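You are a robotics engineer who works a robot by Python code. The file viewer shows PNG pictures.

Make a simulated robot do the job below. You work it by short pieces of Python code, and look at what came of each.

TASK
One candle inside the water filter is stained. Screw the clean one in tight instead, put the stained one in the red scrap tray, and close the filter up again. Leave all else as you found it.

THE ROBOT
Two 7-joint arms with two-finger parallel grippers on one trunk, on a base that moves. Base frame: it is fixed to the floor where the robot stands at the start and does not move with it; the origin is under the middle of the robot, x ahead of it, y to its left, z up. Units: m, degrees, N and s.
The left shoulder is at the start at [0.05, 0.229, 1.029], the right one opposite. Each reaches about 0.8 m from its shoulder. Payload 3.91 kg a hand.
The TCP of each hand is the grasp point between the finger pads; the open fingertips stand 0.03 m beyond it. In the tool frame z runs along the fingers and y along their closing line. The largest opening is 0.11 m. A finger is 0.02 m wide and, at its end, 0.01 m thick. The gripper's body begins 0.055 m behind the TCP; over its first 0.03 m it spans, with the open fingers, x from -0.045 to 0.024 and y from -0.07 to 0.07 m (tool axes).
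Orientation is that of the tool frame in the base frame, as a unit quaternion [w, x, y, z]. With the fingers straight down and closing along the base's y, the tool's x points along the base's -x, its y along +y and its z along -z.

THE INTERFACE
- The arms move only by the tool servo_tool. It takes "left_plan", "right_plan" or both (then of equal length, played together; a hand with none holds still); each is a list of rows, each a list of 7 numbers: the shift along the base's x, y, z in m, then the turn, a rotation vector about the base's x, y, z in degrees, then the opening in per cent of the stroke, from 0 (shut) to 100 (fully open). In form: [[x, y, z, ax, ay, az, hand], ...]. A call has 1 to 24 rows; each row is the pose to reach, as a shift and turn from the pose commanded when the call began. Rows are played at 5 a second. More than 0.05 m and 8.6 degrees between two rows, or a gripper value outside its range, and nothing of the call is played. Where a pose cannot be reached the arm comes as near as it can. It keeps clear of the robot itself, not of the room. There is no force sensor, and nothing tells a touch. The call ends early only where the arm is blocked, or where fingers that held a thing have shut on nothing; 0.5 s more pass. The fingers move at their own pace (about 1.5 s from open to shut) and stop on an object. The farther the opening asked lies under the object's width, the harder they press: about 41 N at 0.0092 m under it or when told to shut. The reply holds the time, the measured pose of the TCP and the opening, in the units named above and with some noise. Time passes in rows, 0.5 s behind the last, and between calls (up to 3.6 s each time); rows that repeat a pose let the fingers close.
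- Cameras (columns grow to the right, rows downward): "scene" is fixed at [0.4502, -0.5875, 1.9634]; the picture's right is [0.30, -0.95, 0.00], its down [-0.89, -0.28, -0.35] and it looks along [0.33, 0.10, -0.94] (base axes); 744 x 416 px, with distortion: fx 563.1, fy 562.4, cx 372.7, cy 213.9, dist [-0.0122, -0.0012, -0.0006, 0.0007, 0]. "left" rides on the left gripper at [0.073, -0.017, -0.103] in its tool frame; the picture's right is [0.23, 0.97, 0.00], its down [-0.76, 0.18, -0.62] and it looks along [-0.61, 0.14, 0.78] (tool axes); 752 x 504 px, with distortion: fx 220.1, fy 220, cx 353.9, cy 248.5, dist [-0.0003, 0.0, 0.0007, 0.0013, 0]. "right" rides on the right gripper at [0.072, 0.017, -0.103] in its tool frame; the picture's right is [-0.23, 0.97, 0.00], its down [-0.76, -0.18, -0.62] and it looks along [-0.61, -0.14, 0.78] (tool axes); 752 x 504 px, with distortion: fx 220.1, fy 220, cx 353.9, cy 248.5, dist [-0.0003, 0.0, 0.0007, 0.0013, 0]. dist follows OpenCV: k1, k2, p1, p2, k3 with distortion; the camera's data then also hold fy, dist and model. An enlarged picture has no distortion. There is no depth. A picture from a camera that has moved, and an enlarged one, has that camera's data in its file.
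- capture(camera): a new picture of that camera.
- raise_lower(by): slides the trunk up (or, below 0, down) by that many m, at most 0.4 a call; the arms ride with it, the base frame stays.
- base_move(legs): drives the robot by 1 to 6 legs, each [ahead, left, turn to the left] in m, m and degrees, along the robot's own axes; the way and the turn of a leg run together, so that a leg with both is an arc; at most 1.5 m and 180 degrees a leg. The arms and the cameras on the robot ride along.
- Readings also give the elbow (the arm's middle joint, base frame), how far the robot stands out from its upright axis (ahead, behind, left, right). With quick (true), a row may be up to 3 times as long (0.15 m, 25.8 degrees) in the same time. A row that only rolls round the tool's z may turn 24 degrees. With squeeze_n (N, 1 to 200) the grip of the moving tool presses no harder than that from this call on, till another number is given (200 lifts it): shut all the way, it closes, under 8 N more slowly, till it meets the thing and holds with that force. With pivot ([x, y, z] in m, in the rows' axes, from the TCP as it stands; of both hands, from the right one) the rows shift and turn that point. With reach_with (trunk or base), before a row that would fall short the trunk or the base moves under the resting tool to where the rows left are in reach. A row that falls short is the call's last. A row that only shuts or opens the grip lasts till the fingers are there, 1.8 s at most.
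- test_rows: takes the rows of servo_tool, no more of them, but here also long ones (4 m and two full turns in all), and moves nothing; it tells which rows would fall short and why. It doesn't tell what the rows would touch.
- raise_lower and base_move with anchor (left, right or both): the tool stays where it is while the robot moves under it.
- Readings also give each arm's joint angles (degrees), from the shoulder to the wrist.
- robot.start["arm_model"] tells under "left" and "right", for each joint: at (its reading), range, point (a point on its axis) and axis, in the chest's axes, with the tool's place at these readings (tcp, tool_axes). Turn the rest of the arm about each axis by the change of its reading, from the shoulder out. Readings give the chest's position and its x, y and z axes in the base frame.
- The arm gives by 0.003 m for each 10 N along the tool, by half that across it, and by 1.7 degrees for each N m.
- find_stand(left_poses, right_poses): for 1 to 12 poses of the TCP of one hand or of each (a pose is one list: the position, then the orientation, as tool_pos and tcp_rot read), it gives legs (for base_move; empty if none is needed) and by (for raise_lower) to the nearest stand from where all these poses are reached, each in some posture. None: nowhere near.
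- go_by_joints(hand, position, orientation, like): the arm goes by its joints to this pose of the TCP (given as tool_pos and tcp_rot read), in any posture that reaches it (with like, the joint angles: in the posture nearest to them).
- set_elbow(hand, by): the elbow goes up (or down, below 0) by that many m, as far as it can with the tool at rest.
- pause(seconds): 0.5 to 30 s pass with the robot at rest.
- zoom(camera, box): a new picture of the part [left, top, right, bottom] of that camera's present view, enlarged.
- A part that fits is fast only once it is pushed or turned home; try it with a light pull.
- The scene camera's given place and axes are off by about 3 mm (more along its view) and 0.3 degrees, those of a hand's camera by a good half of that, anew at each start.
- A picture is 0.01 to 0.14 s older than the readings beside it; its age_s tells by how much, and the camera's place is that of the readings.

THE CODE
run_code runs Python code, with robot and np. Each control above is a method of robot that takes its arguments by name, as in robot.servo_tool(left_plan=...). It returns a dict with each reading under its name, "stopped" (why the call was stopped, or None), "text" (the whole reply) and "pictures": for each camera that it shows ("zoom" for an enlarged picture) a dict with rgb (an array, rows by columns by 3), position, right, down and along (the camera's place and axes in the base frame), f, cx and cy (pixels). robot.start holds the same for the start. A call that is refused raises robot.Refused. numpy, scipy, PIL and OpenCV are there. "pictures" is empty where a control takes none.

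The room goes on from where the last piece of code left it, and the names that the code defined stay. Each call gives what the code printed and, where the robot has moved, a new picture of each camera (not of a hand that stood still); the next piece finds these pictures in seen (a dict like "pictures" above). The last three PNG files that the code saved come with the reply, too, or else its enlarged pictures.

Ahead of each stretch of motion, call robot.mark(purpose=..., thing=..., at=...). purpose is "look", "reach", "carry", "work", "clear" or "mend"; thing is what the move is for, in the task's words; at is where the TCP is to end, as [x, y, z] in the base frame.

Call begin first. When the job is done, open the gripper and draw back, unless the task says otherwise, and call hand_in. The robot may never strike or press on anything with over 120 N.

Request:
begin()

```text
The code runs in /workdir/runs/start0.
clock: 0.0
left_tool_pos: [0.4806, 0.0005, 0.9936]
left_tcp_rot: [0.0, -0.001, 1.0, 0.0]
left_finger_gap: 0.1101
left_joint angles: [101.8, 8.9, -78.1, 74.0, -82.3, 106.2, -112.6]
left_elbow: [0.3521, 0.2578, 1.0983]
right_tool_pos: [0.3701, -0.4433, 1.0253]
right_tcp_rot: [0.0, 0.001, 1.0, 0.001]
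right_finger_gap: 0.11
right_joint angles: [-4.2, 115.6, 17.5, 98.9, 117.5, -97.6, 15.7]
right_elbow: [0.0781, -0.5059, 1.1668]
trunk travel left (down, up): [-0.249, 0.254]
robot x, y, heading: [-0.003, -0.002, 0.1]
stands out: [0.526, 0.295, 0.324, 0.573]
chest position: [0.0007, -0.0002, 1.0288]
chest axes: [[1.0, 0.0, 0.0], [0.0, 1.0, 0.0], [0.0, 0.0, 1.0]]
at 0 s; pictures: scene, right, left
```

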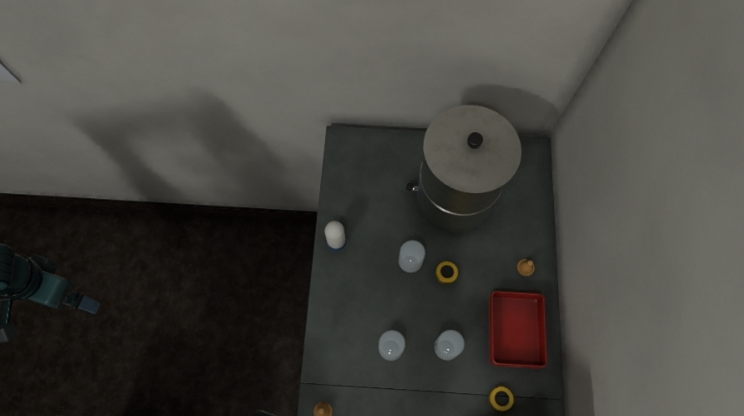

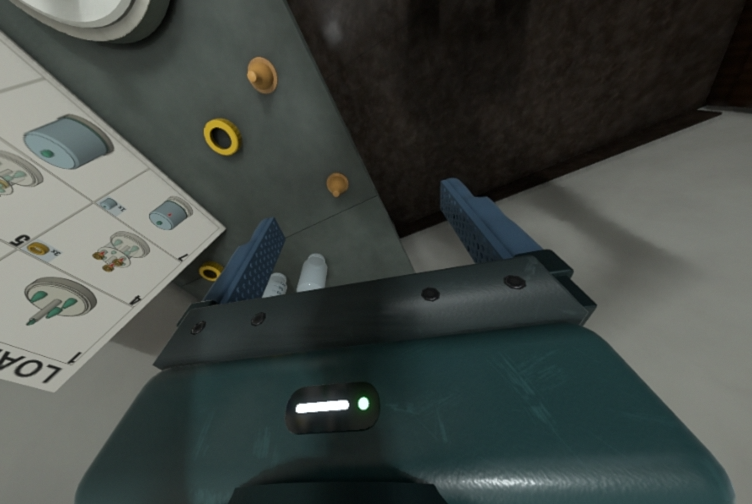

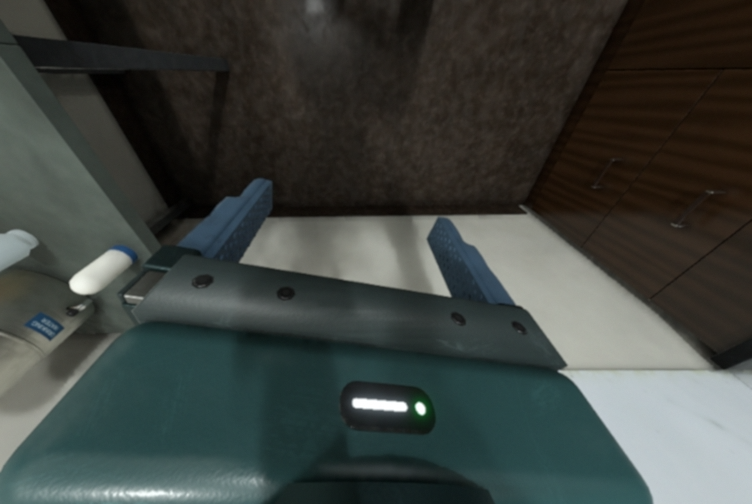

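```python
from PIL import Image
import cv2
print(robot.start.keys())
print(robot.start['arm_model'])
for k,p in robot.start['pictures'].items():
    print(k,{a:b for a,b in p.items() if a!='rgb'})
z1=robot.zoom(camera='scene',box=[380,90,560,240])
z2=robot.zoom(camera='scene',box=[290,200,400,290])
z3=robot.zoom(camera='scene',box=[280,110,620,416])
print(z1['text'])
```

```text
dict_keys(['stopped', 'text', 'clock', 'left_tool_pos', 'left_tcp_rot', 'left_finger_gap', 'left_joint angles', 'left_elbow', 'right_tool_pos', 'right_tcp_rot', 'right_finger_gap', 'right_joint angles', 'right_elbow', 'trunk travel left (down, up)', 'robot x, y, heading', 'stands out', 'chest position', 'chest axes', 'pictures', 'arm_model'])
{'left': {'at': [101.78, 8.9, -78.05, 73.95, -82.29, 106.25, -112.58], 'range': [[-66.0, 170.0], [-23.0, 147.0], [-147.0, 147.0], [2.0, 144.0], [-164.0, 164.0], [-115.0, 115.0], [-172.0, 172.0]], 'point': [[0.05, 0.1646, 0.0], [0.05, 0.229, 0.0], [0.1399, 0.2434, 0.0188], [0.3519, 0.2577, 0.0672], [0.4054, 0.1809, 0.0967], [0.4807, 0.0001, 0.1538], [0.4807, 0.0001, 0.0988]], 'axis': [[0.0, -1.0, 0.0], [-0.2041, 0.0, 0.9789], [-0.9671, -0.1548, -0.2017], [0.2311, -0.2045, -0.9512], [-0.3692, 0.8861, -0.2802], [0.923, 0.3848, 0.0005], [-0.0006, 0.0002, 1.0]], 'slides': [False, False, False, False, False, False, False], 'tcp': [0.4808, 0.0001, -0.0362], 'tool_axes': [[-1.0, -0.0009, -0.0006], [-0.0009, 1.0, -0.0002], [0.0006, -0.0002, -1.0]]}, 'right': {'at': [-4.17, 115.64, 17.5, 98.9, 117.49, -97.57, 15.66], 'range': [[-66.0, 170.0], [-23.0, 147.0], [-147.0, 147.0], [2.0, 144.0], [-164.0, 164.0], [-115.0, 115.0], [-172.0, 172.0]], 'point': [[0.05, -0.1646, 0.0], [0.05, -0.229, 0.0], [0.0529, -0.3128, 0.0401], [0.0792, -0.5059, 0.1378], [0.1744, -0.4976, 0.1596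], [0.3691, -0.4429, 0.1865], [0.3691, -0.4429, 0.1315]], 'axis': [[0.0, -1.0, 0.0], [-0.9973, 0.0, 0.0728], [0.0315, -0.9016, 0.4315], [-0.2374, 0.4126, 0.8794], [0.9544, 0.268, 0.1318], [0.2704, -0.9628, -0.0001], [0.0, 0.0001, -1.0]], 'slides': [False, False, False, False, False, False, False], 'tcp': [0.3691, -0.4429, -0.0035], 'tool_axes': [[-1.0, -0.0005, 0.0], [-0.0005, 1.0, 0.0001], [0.0, 0.0001, -1.0]]}}
scene {'position': array([ 0.4502, -0.5875,  1.9634]), 'right': array([ 0.3012, -0.9536,  0.    ]), 'down': array([-0.8942, -0.2824, -0.3473]), 'along': array([ 0.3312,  0.1046, -0.9377]), 'f': 563.1, 'cx': 372.7, 'cy': 213.9, 'fy': 562.4, 'dist': array([-0.0122, -0.0012, -0.0006,  0.0007,  0.    ]), 'model': 'radial', 'age_s': 0.09}
right {'position': array([ 0.2967, -0.425 ,  1.1275]), 'right': array([ 2.283e-01,  9.736e-01, -6.000e-04]), 'down': array([ 0.7616, -0.1782,  0.6231]), 'along': array([ 0.6065, -0.1427, -0.7822]), 'f': 220.1, 'cx': 353.9, 'cy': 248.5, 'fy': 220.0, 'dist': array([-0.0003,  0.    ,  0.0007,  0.0013,  0.    ]), 'model': 'radial', 'age_s': 0.096}
left {'position': array([ 0.4075, -0.0177,  1.0976]), 'right': array([-0.2266,  0.9739, -0.0014]), 'down': array([0.7603, 0.1778, 0.6248]), 'along': array([ 0.6088,  0.1405, -0.7808]), 'f': 220.1, 'cx': 353.9, 'cy': 248.5, 'fy': 220.0, 'dist': array([-0.0003,  0.    ,  0.0007,  0.0013,  0.    ]), 'model': 'radial', 'age_s': 0.117}
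2.77 times; it has an f, cx and cy of its own
at 0 s; pictures: 002_zoom.png, 003_zoom.png, 004_zoom.png
```

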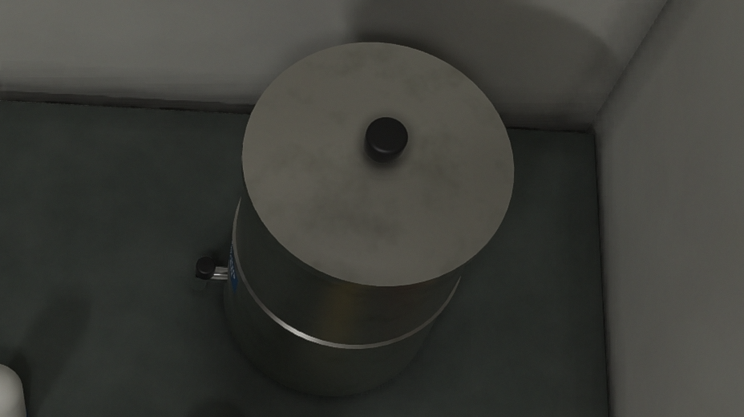

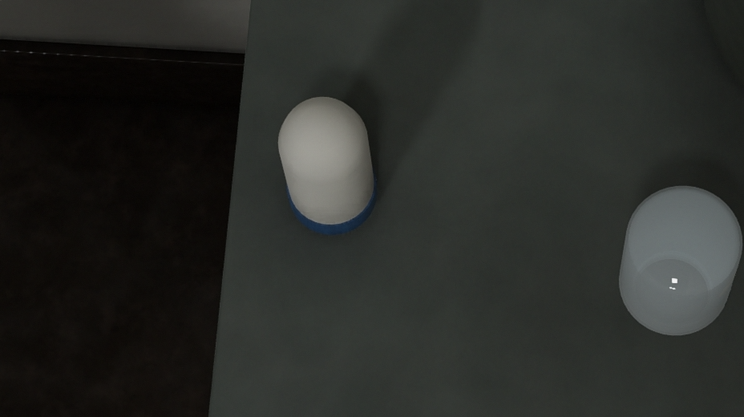

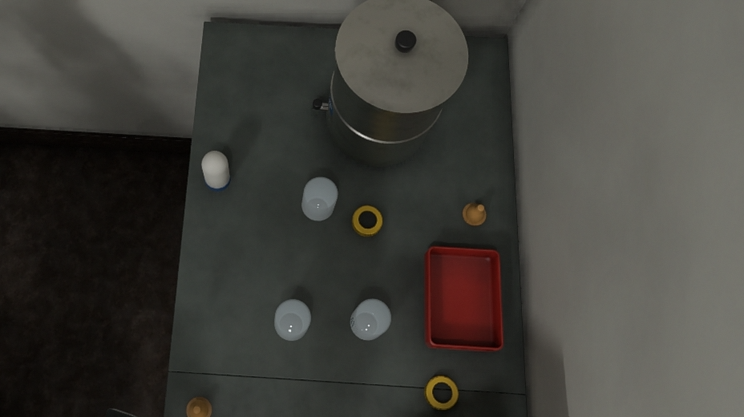

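```python
def ray(p,u,v):
    f=p['f'];fy=p.get('fy',f)
    if 'dist' in p and p['dist'] is not None:
        K=np.array([[f,0,p['cx']],[0,fy,p['cy']],[0,0,1]])
        x,y=cv2.undistortPoints(np.array([[[u,v]]],float),K,np.array(p['dist'],float))[0,0]
    else:
        x=(u-p['cx'])/f;y=(v-p['cy'])/fy
    d=x*np.array(p['right'])+y*np.array(p['down'])+np.array(p['along'])
    return np.array(p['position']),d/np.linalg.norm(d)
def onz(p,u,v,z):
    o,d=ray(p,u,v);return o+d*(z-o[2])/d[2]
def tri(*obs):
    A=np.zeros((3,3));b=np.zeros(3);R=[]
    for p,u,v in obs:
        o,d=ray(p,u,v);M=np.eye(3)-np.outer(d,d);A+=M;b+=M@o;R.append((o,M))
    X=np.linalg.solve(A,b)
    return X,[float(np.linalg.norm(M@(X-o))) for o,M in R]
def proj(p,X):
    X=np.atleast_2d(X)-np.array(p['position'])
    c=np.stack([X@np.array(p['right']),X@np.array(p['down']),X@np.array(p['along'])],1)
    f=p['f'];fy=p.get('fy',f)
    K=np.array([[f,0,p['cx']],[0,fy,p['cy']],[0,0,1]])
    D=np.array(p['dist'],float) if p.get('dist') is not None else np.zeros(5)
    return cv2.projectPoints(c,np.zeros(3),np.zeros(3),K,D)[0][:,0]
np.set_printoptions(precision=4,suppress=True)
S0=robot.start['pictures']
def Z(cam,box): return robot.zoom(camera=cam,box=box)['pictures']['zoom']
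zl=Z('left',[0,220,180,380])
zr=Z('right',[170,30,410,310])
zr2=Z('right',[0,0,300,400])
for z in (zl,zr,zr2): print({a:b for a,b in z.items() if a!='rgb'},z['rgb'].shape)
```

```text
{'position': array([ 0.4075, -0.0177,  1.0976]), 'right': array([-0.2266,  0.9739, -0.0014]), 'down': array([0.7603, 0.1778, 0.6248]), 'along': array([ 0.6088,  0.1405, -0.7808]), 'f': 689.3, 'cx': 1207.5, 'cy': 90.9, 'age_s': 0.117} (503, 752, 3)
{'position': array([ 0.2967, -0.425 ,  1.1275]), 'right': array([ 0.2283,  0.9736, -0.0006]), 'down': array([ 0.7616, -0.1782,  0.6231]), 'along': array([ 0.6065, -0.1427, -0.7822]), 'f': 393.8, 'cx': 491.4, 'cy': 393.2, 'age_s': 0.096} (503, 752, 3)
{'position': array([ 0.2967, -0.425 ,  1.1275]), 'right': array([ 0.2283,  0.9736, -0.0006]), 'down': array([ 0.7616, -0.1782,  0.6231]), 'along': array([ 0.6065, -0.1427, -0.7822]), 'f': 275.1, 'cx': 499.5, 'cy': 313.7, 'age_s': 0.096} (503, 752, 3)
at 0 s; pictures: 005_zoom.png, 006_zoom.png, 007_zoom.png
```

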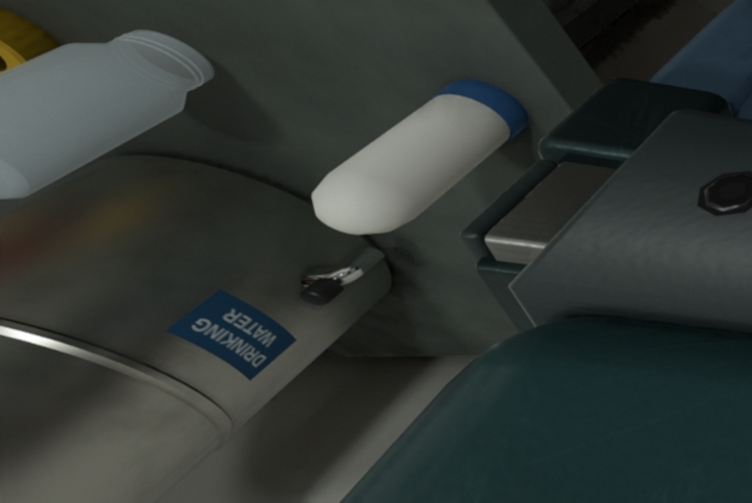

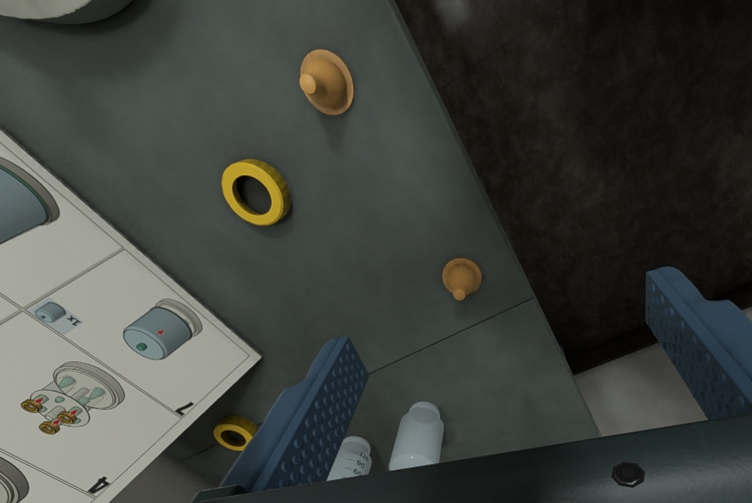

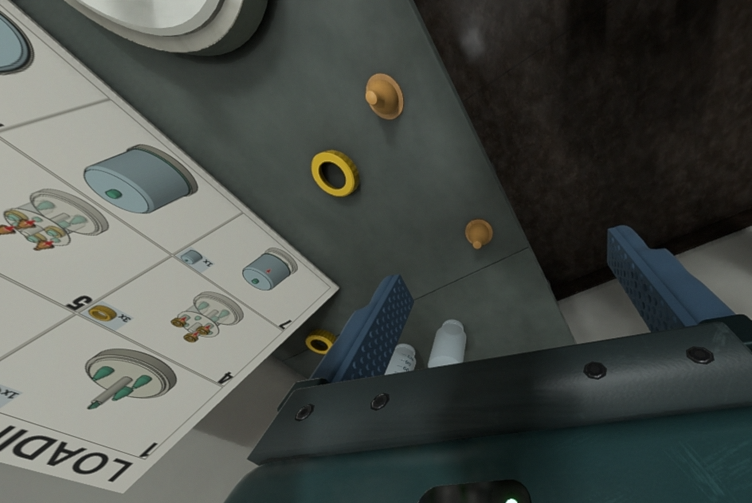

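```python
Z1=z1['pictures']['zoom'];Z2=z2['pictures']['zoom'];Z3=z3['pictures']['zoom']
print('tap knob',tri((Z1,204,266),(zl,321,292)))
print('candle dome centre',tri((Z2,323,141),(zl,358,196)))
print('teat',tri((Z3,199,409),(zr,461,277)))
print('seam edge',tri((Z3,168,371),(zr,533,297)))
print('ring',tri((Z3,442,392),(zr,234,435)))
print('bottle bottom',tri((Z3,292,316),(zr,414,460)))
```

```text
tap knob (array([ 0.9413, -0.5187,  0.8157]), [0.0026060106078584235, 0.0026060106078585085])
candle dome centre (array([ 0.7828, -0.3993,  0.8448]), [0.003345391028391066, 0.0033453910283910574])
teat (array([ 0.4385, -0.4867,  0.7551]), [0.0024067409081790455, 0.002406740908179223])
seam edge (array([ 0.4768, -0.4223,  0.7498]), [0.0012404028090842029, 0.0012404028090843068])
ring (array([ 0.5693, -0.8244,  0.7678]), [0.002664382712917378, 0.0026643827129172125])
bottle bottom (array([ 0.6001, -0.5811,  0.8325]), [0.003439297303978712, 0.00343929730397886])
at 0 s; pictures: none, as the robot has not moved
```

```python
sc=S0['scene']
T=0.75
for n,(u,v) in dict(far_left=(203,21),far_right=(508,36),near_left=(168,371),near_right=(526,393),trayA=(426,246),trayB=(502,249),trayC=(503,351),trayD=(425,347),ring=(367,221),teat=(474,214),ring2=(442,393)).items():
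    print(n,onz(Z3,u,v,T))
print('candle base',onz(Z2,333,194,T), onz(Z2,289,194,T+.008),onz(Z2,378,194,T+.008))
print('candle left cam', onz(zl,484,112,T+.005))
for z in np.arange(1.0,1.2,0.02):
    a=onz(Z1,242,160,z);b=onz(Z1,514,166,z);c=onz(Z1,375,42,z);d=onz(Z1,380,286,z)
    print(round(z,3),(a+b+c+d)/4,np.linalg.norm(a-b),np.linalg.norm(c-d))
print('filter base near', onz(Z1,330,397,T))
za=Z('scene',[400,95,540,240])
im=za['rgb'].astype(float);im=np.clip((im/255)**0.6*255*1.2,0,255).astype(np.uint8)
Image.fromarray(im).resize((1488,832),Image.BICUBIC).save('a.png')
zb=Z('left',[0,200,130,400])
im=zb['rgb'].astype(float);im=np.clip((im/255)**0.7*255*1.2,0,255).astype(np.uint8)
Image.fromarray(im).save('b.png')
```

```text
far_left [ 1.0642 -0.2734  0.75  ]
far_right [ 1.1996 -0.8027  0.75  ]
near_left [ 0.4772 -0.4212  0.75  ]
near_right [ 0.61   -0.9477  0.75  ]
trayA [ 0.7843 -0.7514  0.75  ]
trayB [ 0.8164 -0.8692  0.75  ]
trayC [ 0.6601 -0.9024  0.75  ]
trayD [ 0.6298 -0.7866  0.75  ]
ring [ 0.7957 -0.65    0.75  ]
teat [ 0.8598 -0.814   0.75  ]
ring2 [ 0.5718 -0.8267  0.75  ]
candle base [ 0.7898 -0.3946  0.75  ] [ 0.7812 -0.3756  0.758 ] [ 0.7942 -0.4167  0.758 ]
candle left cam [ 0.7995 -0.4126  0.755 ]
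1.0 [ 0.9753 -0.6206  1.    ] 0.1868668814731161 0.18725350016406922
1.02 [ 0.9644 -0.6199  1.02  ] 0.18298756070348532 0.18336615326425446
1.04 [ 0.9535 -0.6192  1.04  ] 0.17910823993385433 0.17947880636443989
1.06 [ 0.9426 -0.6185  1.06  ] 0.17522891916422356 0.17559145946462537
1.08 [ 0.9317 -0.6178  1.08  ] 0.17134959839459288 0.17170411256481075
1.1 [ 0.9208 -0.6172  1.1   ] 0.16747027762496197 0.16781676566499615
1.12 [ 0.9099 -0.6165  1.12  ] 0.16359095685533118 0.16392941876518138
1.14 [ 0.899  -0.6158  1.14  ] 0.1597116360857004 0.16004207186536698
1.16 [ 0.8881 -0.6151  1.16  ] 0.1558323153160695 0.15615472496555236
1.18 [ 0.8772 -0.6144  1.18  ] 0.1519529945464387 0.15226737806573776
filter base near [ 0.891  -0.6441  0.75  ]
at 0 s; pictures: a.png, b.png
```

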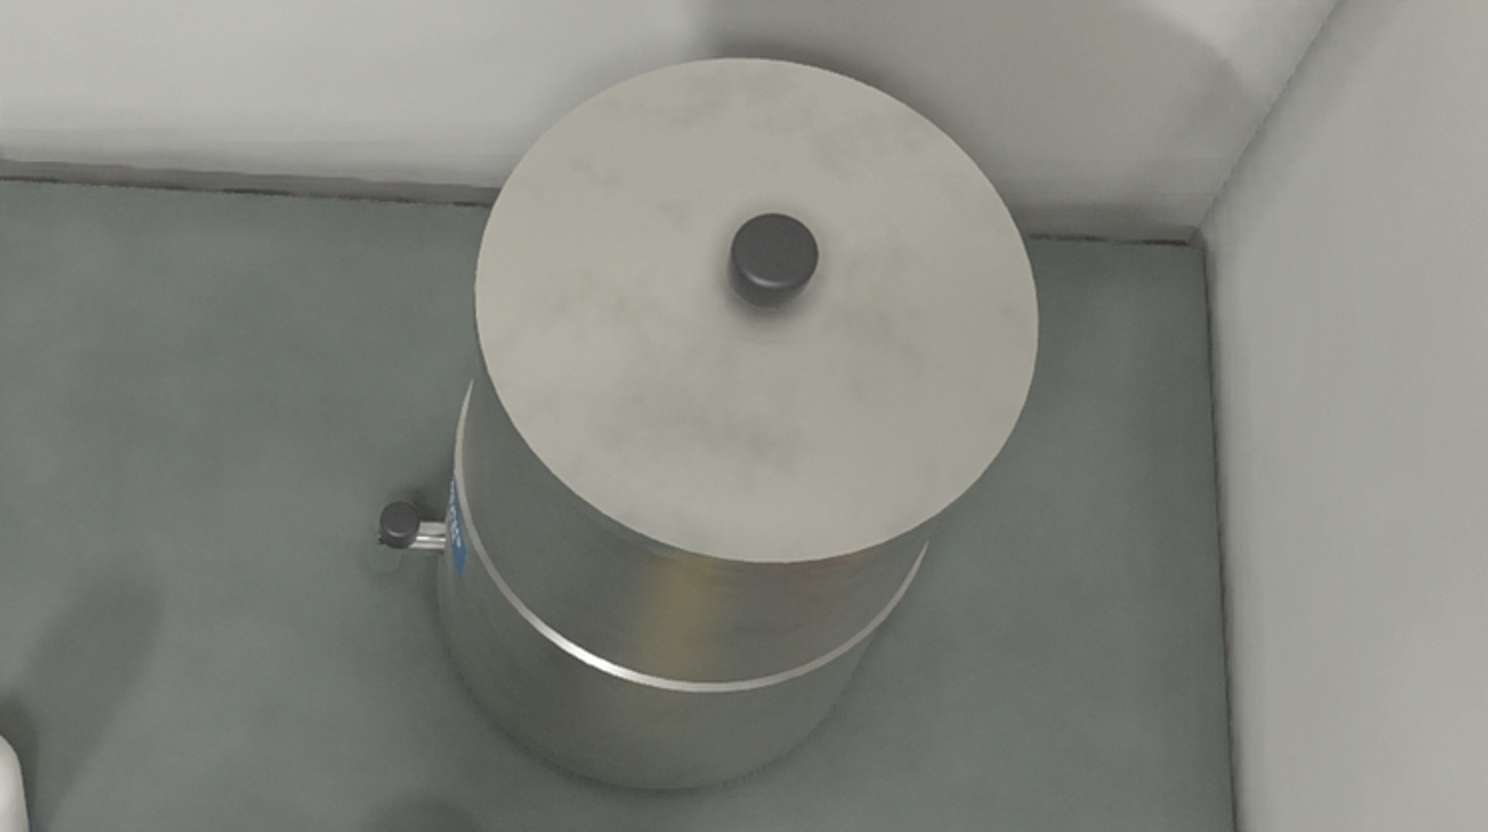

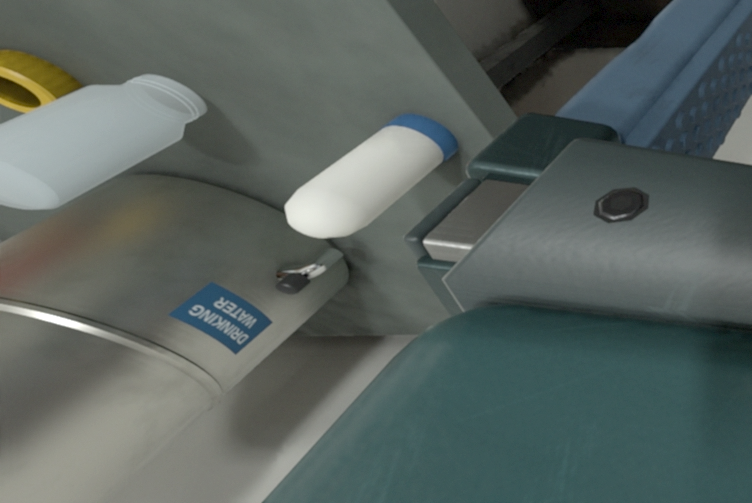

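```python
def br(p,name,g=0.6,k=1.2,s=1):
    im=p['rgb'].astype(float);im=np.clip((im/255)**g*255*k,0,255).astype(np.uint8)
    I=Image.fromarray(im)
    if s!=1: I=I.resize((int(I.width*s),int(I.height*s)),Image.BICUBIC)
    I.save(name)
br(S0['right'],'a.png',0.45,1.3,1.6);br(S0['left'],'b.png',0.45,1.3,1.6);br(S0['scene'],'c.png',0.5,1.3,2)
```

```text
at 0 s; pictures: a.png, b.png, c.png
```

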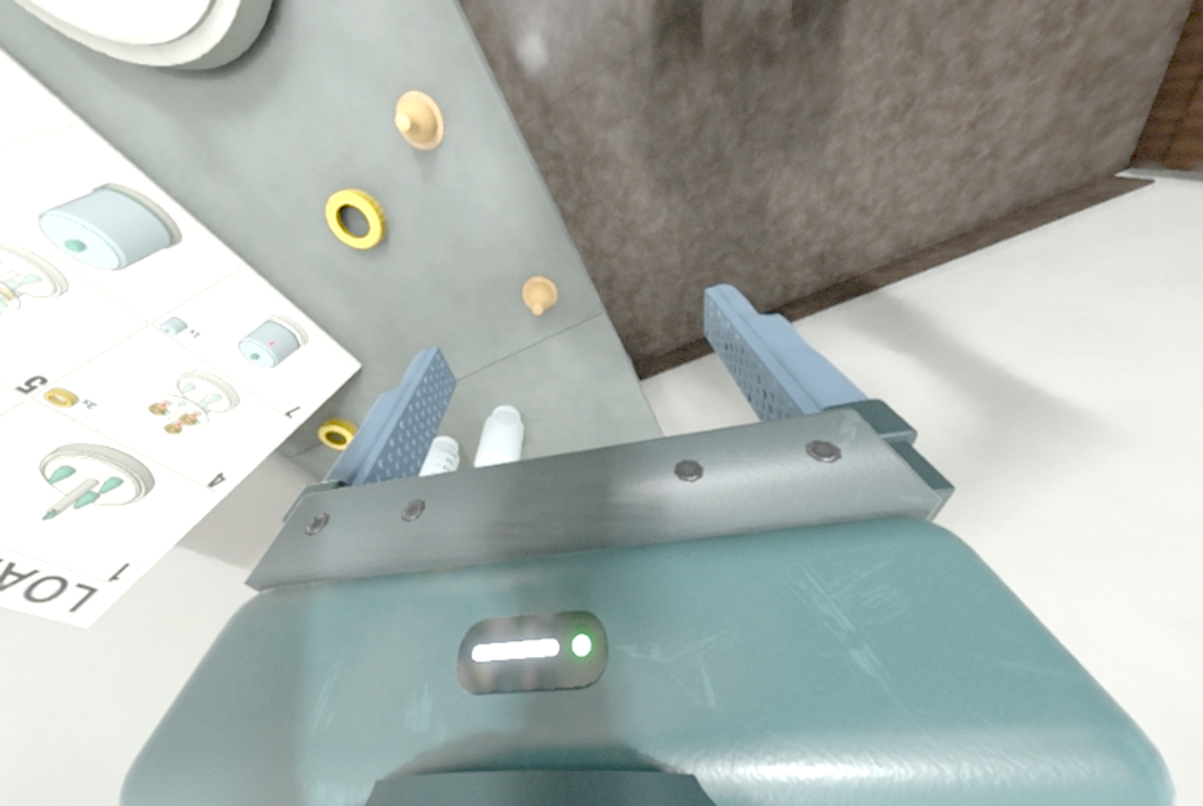

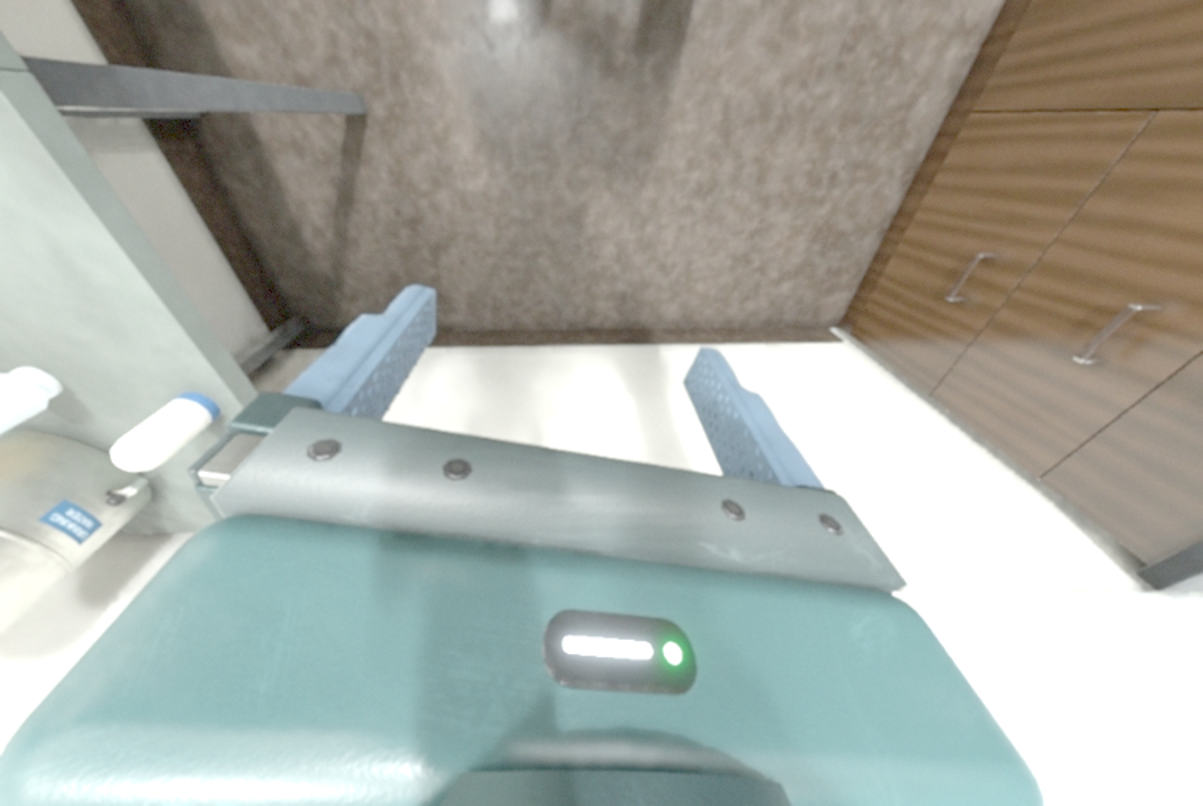

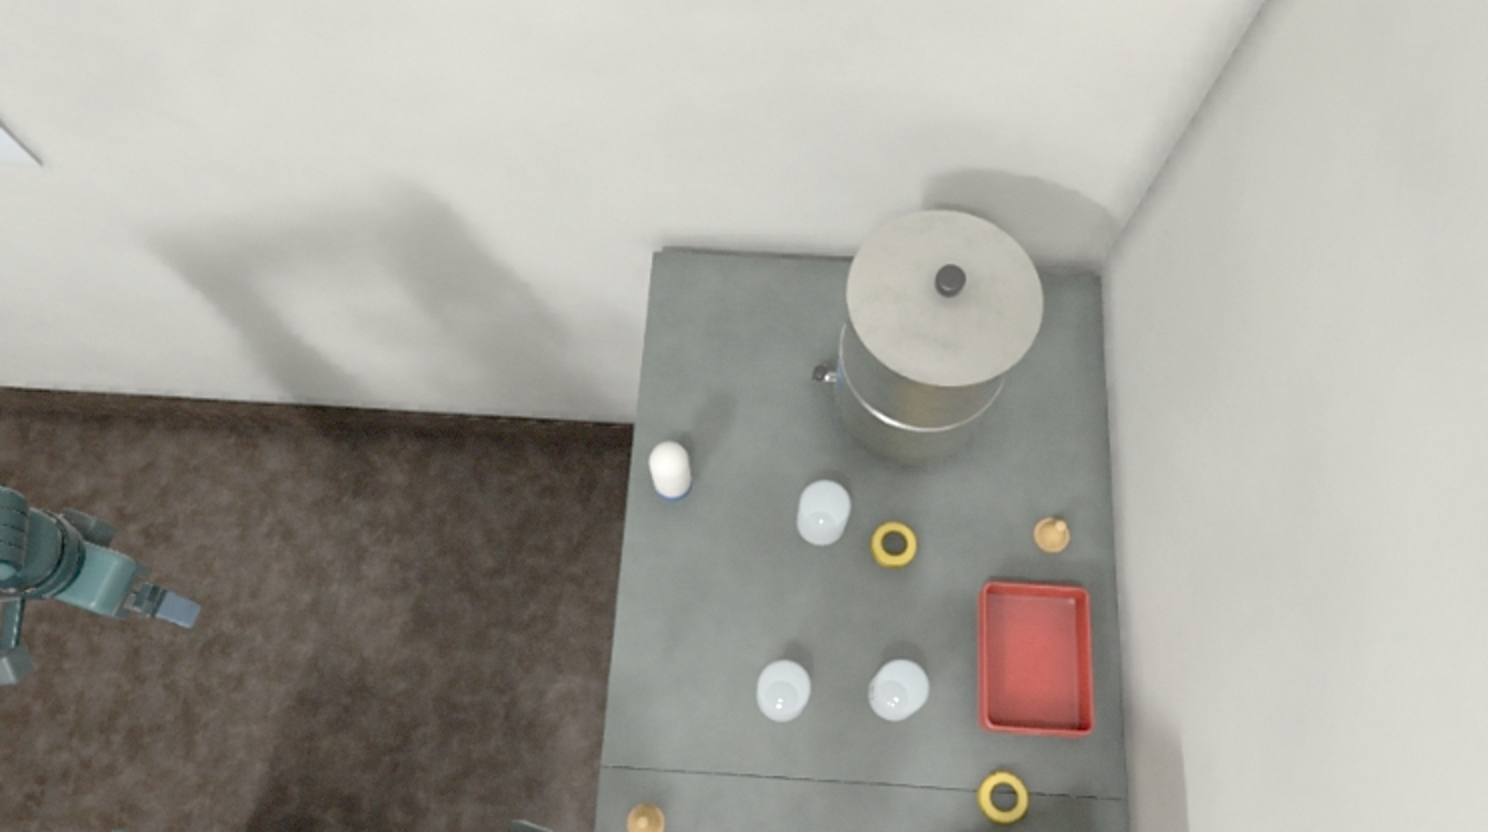

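```python
from scipy.optimize import least_squares
from scipy.spatial.transform import Rotation as Rot
from scipy.ndimage import map_coordinates, gaussian_filter
C0=np.array([1.0642,-0.2734]);th=np.radians(14.13);e1=np.array([np.cos(th),np.sin(th)]);e2=np.array([np.sin(th),-np.cos(th)])
def sd(P): return np.array([(np.array(P)[:2]-C0)@e1,(np.array(P)[:2]-C0)@e2])
def xy(s,d): return C0+s*e1+d*e2
def circ(P):
    P=np.array(P)[:,:2];A=np.c_[2*P,np.ones(len(P))];s=np.linalg.lstsq(A,(P**2).sum(1),rcond=None)[0]
    r=np.sqrt(s[2]+s[:2]@s[:2]);return s[:2],r,np.std(np.linalg.norm(P-s[:2],axis=1))
h=lambda L:[(u/2-.25,v/2-.25) for u,v in L]
lid=h([(475,285),(745,57),(1039,325),(775,562),(560,476),(935,517),(550,125),(950,137)])
base=h([(438,590),(460,672),(550,761),(665,790),(770,762),(840,695)])
ring=h([(459,470),(500,585),(600,664),(710,687),(820,660),(900,590)])
for z in (0.75,0.755):print('base',z,circ([onz(za,u,v,z) for u,v in base]))
for z in (0.86,0.87,0.88,0.89,0.9):print('ring',z,circ([onz(za,u,v,z) for u,v in ring]))
for z in (0.99,1.0,1.01,1.02):print('lid',z,circ([onz(za,u,v,z) for u,v in lid]))
for z in (1.02,1.03,1.04):print('knob',z,onz(za,775/2,251/2,z),np.linalg.norm(onz(za,732/2,251/2,z)-onz(za,818/2,251/2,z)))
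L=S0['left'];R=S0['right']
print('leg',sd(onz(L,228,70,0)),sd(onz(L,226,60,0)),sd(onz(L,190,203,0)))
print('wall',sd(onz(L,350,206,0)),sd(onz(L,520,205,0)),sd(onz(sc,150,222,0)))
print('card corner',onz(zr2,339,289,.75),sd(onz(zr2,339,289,.75)),onz(zr2,0,0,.75),sd(onz(zr2,0,0,.75)))
for z in (0.95,1.0,1.03,1.06):print(z,onz(zr2,124,492,z),sd(onz(zr2,124,492,z)))
print('ster',sd(onz(zr2,215,55,.75)))
print('robot',sd([0,0]),'Rtcp',sd([.37,-.443]),'elbow',sd([.078,-.506]))
```

```text
base 0.75 (array([ 0.9756, -0.6195]), np.float64(0.08661166164405619), np.float64(0.00010492302153299376))
base 0.755 (array([ 0.9735, -0.6193]), np.float64(0.08625476506566779), np.float64(0.00010449067019984266))
ring 0.86 (array([ 0.9802, -0.6195]), np.float64(0.088270532162615), np.float64(0.00017487091020844113))
ring 0.87 (array([ 0.9754, -0.6193]), np.float64(0.08747054546548001), np.float64(0.0001732860732480651))
ring 0.88 (array([ 0.9706, -0.619 ]), np.float64(0.08667055876833074), np.float64(0.00017170123628771809))
ring 0.89 (array([ 0.9658, -0.6187]), np.float64(0.08587057207119267), np.float64(0.00017011639932731603))
ring 0.9 (array([ 0.961 , -0.6184]), np.float64(0.08507058537404522), np.float64(0.0001685315623669217))
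lid 0.99 (array([ 0.9825, -0.6207]), np.float64(0.09456543668404535), np.float64(0.00039430610961506087))
lid 1.0 (array([ 0.977 , -0.6203]), np.float64(0.09359394051922214), np.float64(0.00039025529690069034))
lid 1.01 (array([ 0.9715, -0.62  ]), np.float64(0.09262244435439346), np.float64(0.000386204484186373))
lid 1.02 (array([ 0.9661, -0.6197]), np.float64(0.09165094818957366), np.float64(0.0003821536714719548))
knob 1.02 [ 0.9857 -0.6211  1.02  ] 0.02817540258084488
knob 1.03 [ 0.9801 -0.6207  1.03  ] 0.027876744508120204
knob 1.04 [ 0.9744 -0.6204  1.04  ] 0.027578086435395593
leg [-0.5927  0.0827] [-0.6222  0.0792] [-0.0325  0.5049]
wall [ 0.002  -0.3747] [ 0.012  -1.3087] [-0.0273 -0.711 ]
card corner [ 0.4792 -0.738   0.75  ] [-0.6808  0.3078] [ 0.1255 -0.8571  0.75  ] [-1.0528  0.3369]
0.95 [ 0.6674 -1.1712  0.95  ] [-0.604   0.7738]
1.0 [ 0.563 -0.961  1.   ] [-0.6539  0.5444]
1.03 [ 0.5003 -0.8349  1.03  ] [-0.6839  0.4068]
1.06 [ 0.4377 -0.7088  1.06  ] [-0.7138  0.2692]
ster [-0.94    0.1992]
robot [-0.9653 -0.5249] Rtcp [-0.7146 -0.005 ] elbow [-1.0131 -0.0152]
at 0 s; pictures: none, as the robot has not moved
```

```python
AM=robot.start['arm_model']
def fk(side,q):
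    m=AM[side];Rm=np.eye(3);t=np.zeros(3);pts=[]
    for i in range(7):
        p=np.array(m['point'][i]);a=np.array(m['axis'][i]);a=a/np.linalg.norm(a)
        pts.append(Rm@p+t)
        Ri=Rot.from_rotvec(a*np.radians(q[i]-m['at'][i])).as_matrix()
        t=t+Rm@(p-Ri@p);Rm=Rm@Ri
    return Rm@np.array(m['tcp'])+t,Rm@np.array(m['tool_axes']).T,np.array(pts)
P=fk('right',AM['right']['at'])[2]
print('upper',np.linalg.norm(P[3]-P[1]),'fore',np.linalg.norm(P[5]-P[3]))
for e in (2,30,60,100,144):
    q=list(AM['right']['at']);q[3]=e;P=fk('right',q)[2];print(e,np.linalg.norm(P[5]-P[1]))
print(xy(-0.44,-0.32))
for tgt in ([-0.24,0.2,-0.2],[-0.26,0.12,-0.15],[-0.28,0.25,-0.3]):
    rows=[[*(np.array(tgt)*k/10),0,0,0,100] for k in range(1,11)]
    r=robot.test_rows(left_plan=rows);print(r['text']);print(r.keys())
c=robot.capture(camera='scene');print(c.keys(),c['text'])
```

```text
upper 0.31066877860512476 fore 0.3006371567188593
2 0.6106000673046753
30 0.599571464774444
60 0.5483006447908048
100 0.42281927191095015
144 0.22675550492319366
[ 0.5594 -0.0705]
left hand would fall short: row 9, 10 (row 9: joint 4 at its end (1 is at the shoulder); short by 0.007 m and 0.0 degrees; the last pose is in reach with the trunk moved by 0.1 m; with reach_with the robot looks for a place from which the rows are in reach)
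dict_keys(['stopped', 'text', 'left hand would fall short', 'pictures'])
left hand would fall short: row 10 (row 10: joint 4 at its end (1 is at the shoulder); short by 0.027 m and 0.0 degrees; the last pose is in reach with the trunk moved by 0.15 m; with reach_with the robot looks for a place from which the rows are in reach)
dict_keys(['stopped', 'text', 'left hand would fall short', 'pictures'])
left hand would fall short: row 9, 10 (row 9: joint 4 at its end (1 is at the shoulder); short by 0.049 m and 0.0 degrees; the last pose is in reach with the trunk moved by 0.05 m; with reach_with the robot looks for a place from which the rows are in reach)
dict_keys(['stopped', 'text', 'left hand would fall short', 'pictures'])
dict_keys(['stopped', 'text', 'taken', 'pictures']) taken
at 0 s; pictures: scene
```

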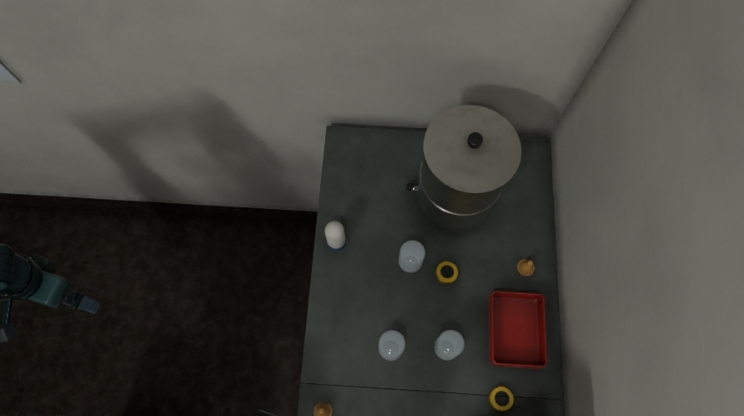

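```python
from scipy.spatial.transform import Slerp
from scipy.interpolate import PchipInterpolator
def q2R(q): return Rot.from_quat([q[1],q[2],q[3],q[0]])
def R2q(R): x,y,z,w=R.as_quat();return [w,x,y,z]
DOWN=q2R([0,0,1,0])
def down(yaw): return Rot.from_euler('z',yaw,degrees=True)*DOWN
st=dict(robot.start)
def upd(r,show=True):
    for k,v in r.items():
        if k not in('text','pictures','stopped'): st[k]=v
    if show: print('STOPPED:',r['stopped']);print(r['text'])
    return r
def pose(side): return np.array(st[side+'_tool_pos'],float),q2R(st[side+'_tcp_rot'])
def path(side,wps,g0,step=0.04,astep=7.5,ease=True,start=None,n=None):
    """wps: (pos,Rot,grip); a smooth path through them"""
    p0,R0=start if start is not None else pose(side)
    Ps=np.array([p0]+[w[0] for w in wps],float);Rs=[R0]+[w[1] for w in wps];G=[g0]+[w[2] for w in wps]
    t=[0]
    for i in range(1,len(Ps)):
        t.append(t[-1]+max(np.linalg.norm(Ps[i]-Ps[i-1])/step,np.degrees((Rs[i]*Rs[i-1].inv()).magnitude())/astep,0.3))
    f=PchipInterpolator(t,Ps);sl=Slerp(t,Rot.concatenate(Rs))
    N=n or int(np.ceil(t[-1]+(1 if ease else 0)))
    w=np.ones(N)
    if ease and N>2: w[0]=0.55;w[-1]=0.45
    ts=np.minimum(np.cumsum(w)/w.sum()*t[-1],t[-1])
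    rows=[]
    for x in ts:
        rows.append([*map(float,f(x)-p0),*map(float,(sl(x)*R0.inv()).as_rotvec(degrees=True)),float(np.interp(x,t,G))])
    return rows
zz=np.array([0.2,-0.98,0]);zz/=np.linalg.norm(zz);xx=np.array([0,0,1.]);RL=Rot.from_matrix(np.c_[xx,np.cross(zz,xx),zz])
mid=Slerp([0,1],Rot.concatenate([DOWN,RL]))(0.5)
rowsL=path('left',[([0.39,0.19,1.0],mid,100),([0.21,0.31,1.0],RL,100)],100)
print(len(rowsL));print(robot.test_rows(left_plan=rowsL)['text'])
ps=[[0.976,-0.62,1.02],[1.0,-0.66,1.12],[0.785,-0.398,0.83],[0.72,-0.825,0.84],[0.96,-0.40,0.78]]
print(robot.find_stand(right_poses=[p+[0,0,1,0] for p in ps])['text'])
```

```text
18
every row is in reach
legs: [[0.525, -0.15, 0.0]]
by: 0.1
at 0 s; pictures: scene
```

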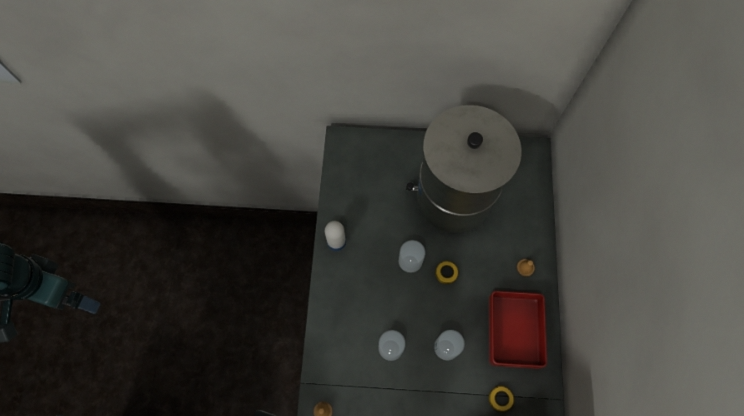

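```python
robot.mark(purpose='reach',thing='water filter lid',at=[0.93,-0.51,1.195])
r=upd(robot.servo_tool(left_plan=rowsL))
r=upd(robot.raise_lower(by=0.17))
```

```text
STOPPED: None
clock: 4.1
left_tool_pos: [0.2101, 0.309, 0.999]
left_tcp_rot: [0.447, 0.548, -0.445, 0.549]
left_finger_gap: 0.1101
left_joint angles: [72.5, 128.0, -88.7, 129.9, 4.4, 76.9, -107.0]
left_elbow: [-0.1143, 0.4857, 1.0836]
right_tool_pos: [0.3702, -0.4433, 1.0252]
right_tcp_rot: [0.0, 0.001, 1.0, 0.001]
right_finger_gap: 0.11
right_joint angles: [-4.2, 115.5, 17.4, 99.0, 117.4, -97.5, 15.7]
right_elbow: [0.0781, -0.5059, 1.1668]
left joints allow a turn about the tool's z of: [120.0, -330.0]
trunk travel left (down, up): [-0.249, 0.254]
robot x, y, heading: [-0.003, -0.002, 0.1]
stands out: [0.414, 0.295, 0.545, 0.573]
chest position: [0.0006, -0.0008, 1.0317]
chest axes: [[1.0, 0.0, -0.0001], [0.0, 1.0, -0.0001], [0.0001, 0.0001, 1.0]]
STOPPED: None
clock: 6.8
left_tool_pos: [0.2103, 0.3093, 1.1681]
left_tcp_rot: [0.448, 0.547, -0.448, 0.547]
left_finger_gap: 0.1101
left_joint angles: [72.0, 127.9, -88.3, 129.8, 4.6, 77.0, -107.2]
left_elbow: [-0.1147, 0.486, 1.2563]
right_tool_pos: [0.3697, -0.443, 1.1947]
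right_tcp_rot: [0.0, 0.001, 1.0, 0.001]
right_finger_gap: 0.11
right_joint angles: [-4.3, 115.5, 17.6, 99.0, 117.3, -97.6, 15.8]
right_elbow: [0.0796, -0.5049, 1.336]
trunk travel left (down, up): [-0.419, 0.084]
robot x, y, heading: [-0.003, -0.002, 0.1]
stands out: [0.414, 0.295, 0.546, 0.574]
chest position: [0.0004, 0.0008, 1.1983]
chest axes: [[1.0, 0.0, 0.0], [0.0, 1.0, 0.0], [0.0, 0.0, 1.0]]
at 7 s; pictures: scene, right, left
```

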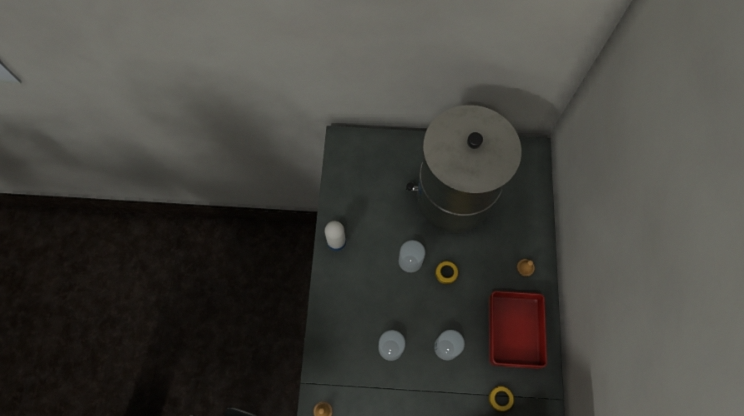

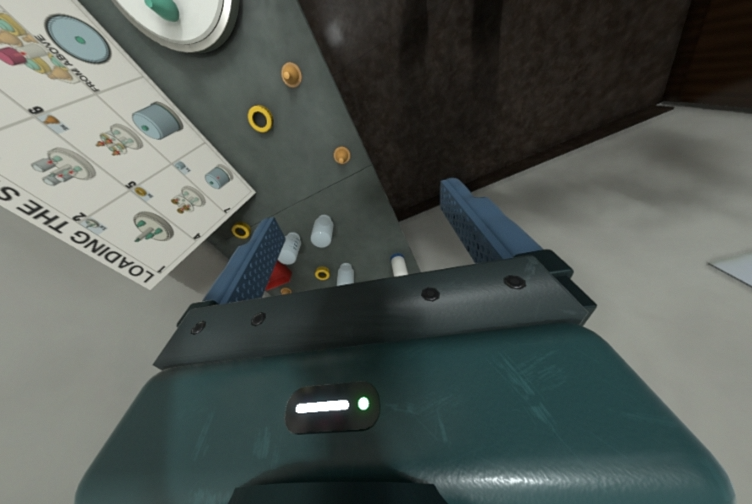

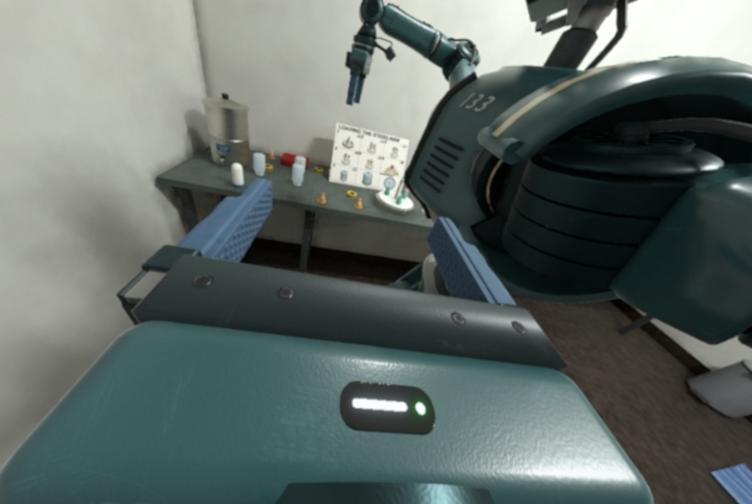

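```python
L1=Z('left',[190,85,320,195])
print('card top',tri((zr2,124,492),(seen['right'],151,289)))
robot.mark(purpose='reach',thing='water filter lid',at=[0.93,-0.51,1.195])
r=upd(robot.base_move(legs=[[0.56,-0.07,0]]))
br(L1,'a.png',0.8,1.1)
```

```text
card top (array([ 0.5201, -0.8743,  1.0206]), [0.00014616390858184064, 0.00014616390858188832])
STOPPED: None
clock: 10.1
left_tool_pos: [0.762, 0.2382, 1.1699]
left_tcp_rot: [0.447, 0.546, -0.447, 0.55]
left_finger_gap: 0.1101
left_joint angles: [72.1, 127.9, -88.2, 129.8, 4.6, 77.1, -107.1]
left_elbow: [0.4392, 0.4176, 1.2541]
right_tool_pos: [0.9187, -0.5168, 1.1955]
right_tcp_rot: [0.0, 0.002, 1.0, 0.001]
right_finger_gap: 0.11
right_joint angles: [-4.3, 115.6, 17.7, 98.9, 117.4, -97.6, 15.7]
right_elbow: [0.6292, -0.5777, 1.3341]
trunk travel left (down, up): [-0.419, 0.084]
robot x, y, heading: [0.5511, -0.0649, -0.1]
stands out: [0.413, 0.295, 0.546, 0.573]
chest position: [0.5519, -0.0714, 1.1989]
chest axes: [[1.0, -0.0029, 0.0007], [0.0029, 1.0, -0.0003], [-0.0007, 0.0003, 1.0]]
at 10 s; pictures: scene, right, left, a.png
```

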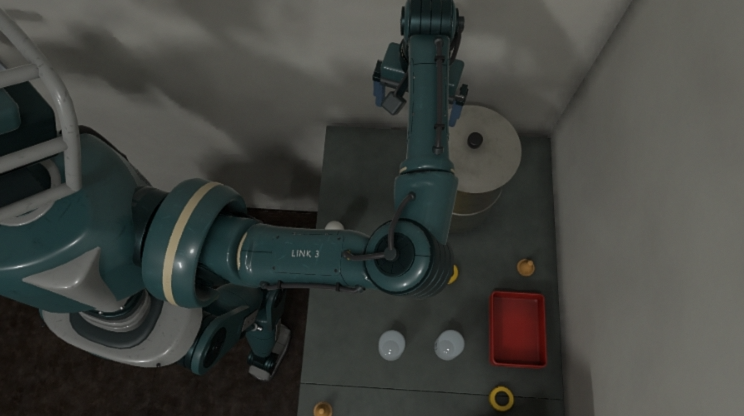

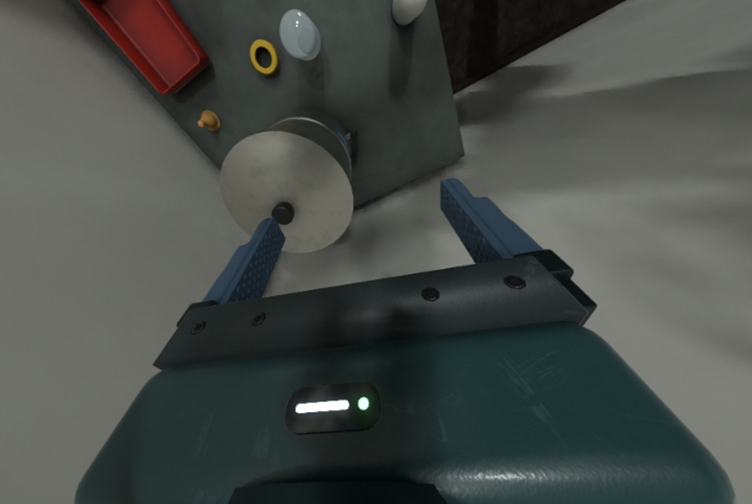

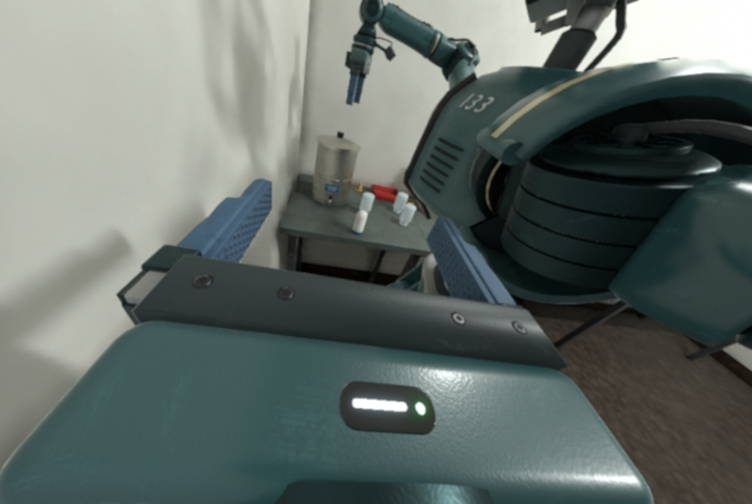

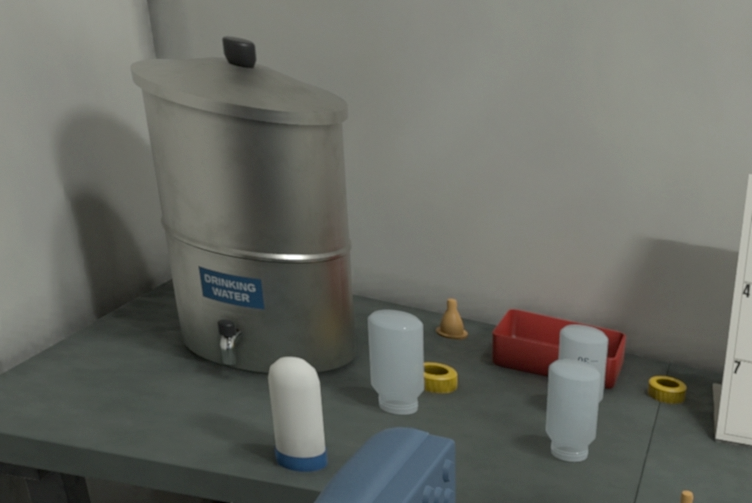

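```python
S1=dict(seen)
R1=Z('right',[200,110,380,260])
L2=Z('left',[290,122,390,212])
L3=Z('left',[320,180,400,250])
br(R1,'a.png',0.7,1.2,2);br(L2,'b.png',0.9,1.1,2);br(L3,'c.png',0.9,1.1,2)
```

```text
at 10 s; pictures: a.png, b.png, c.png
```

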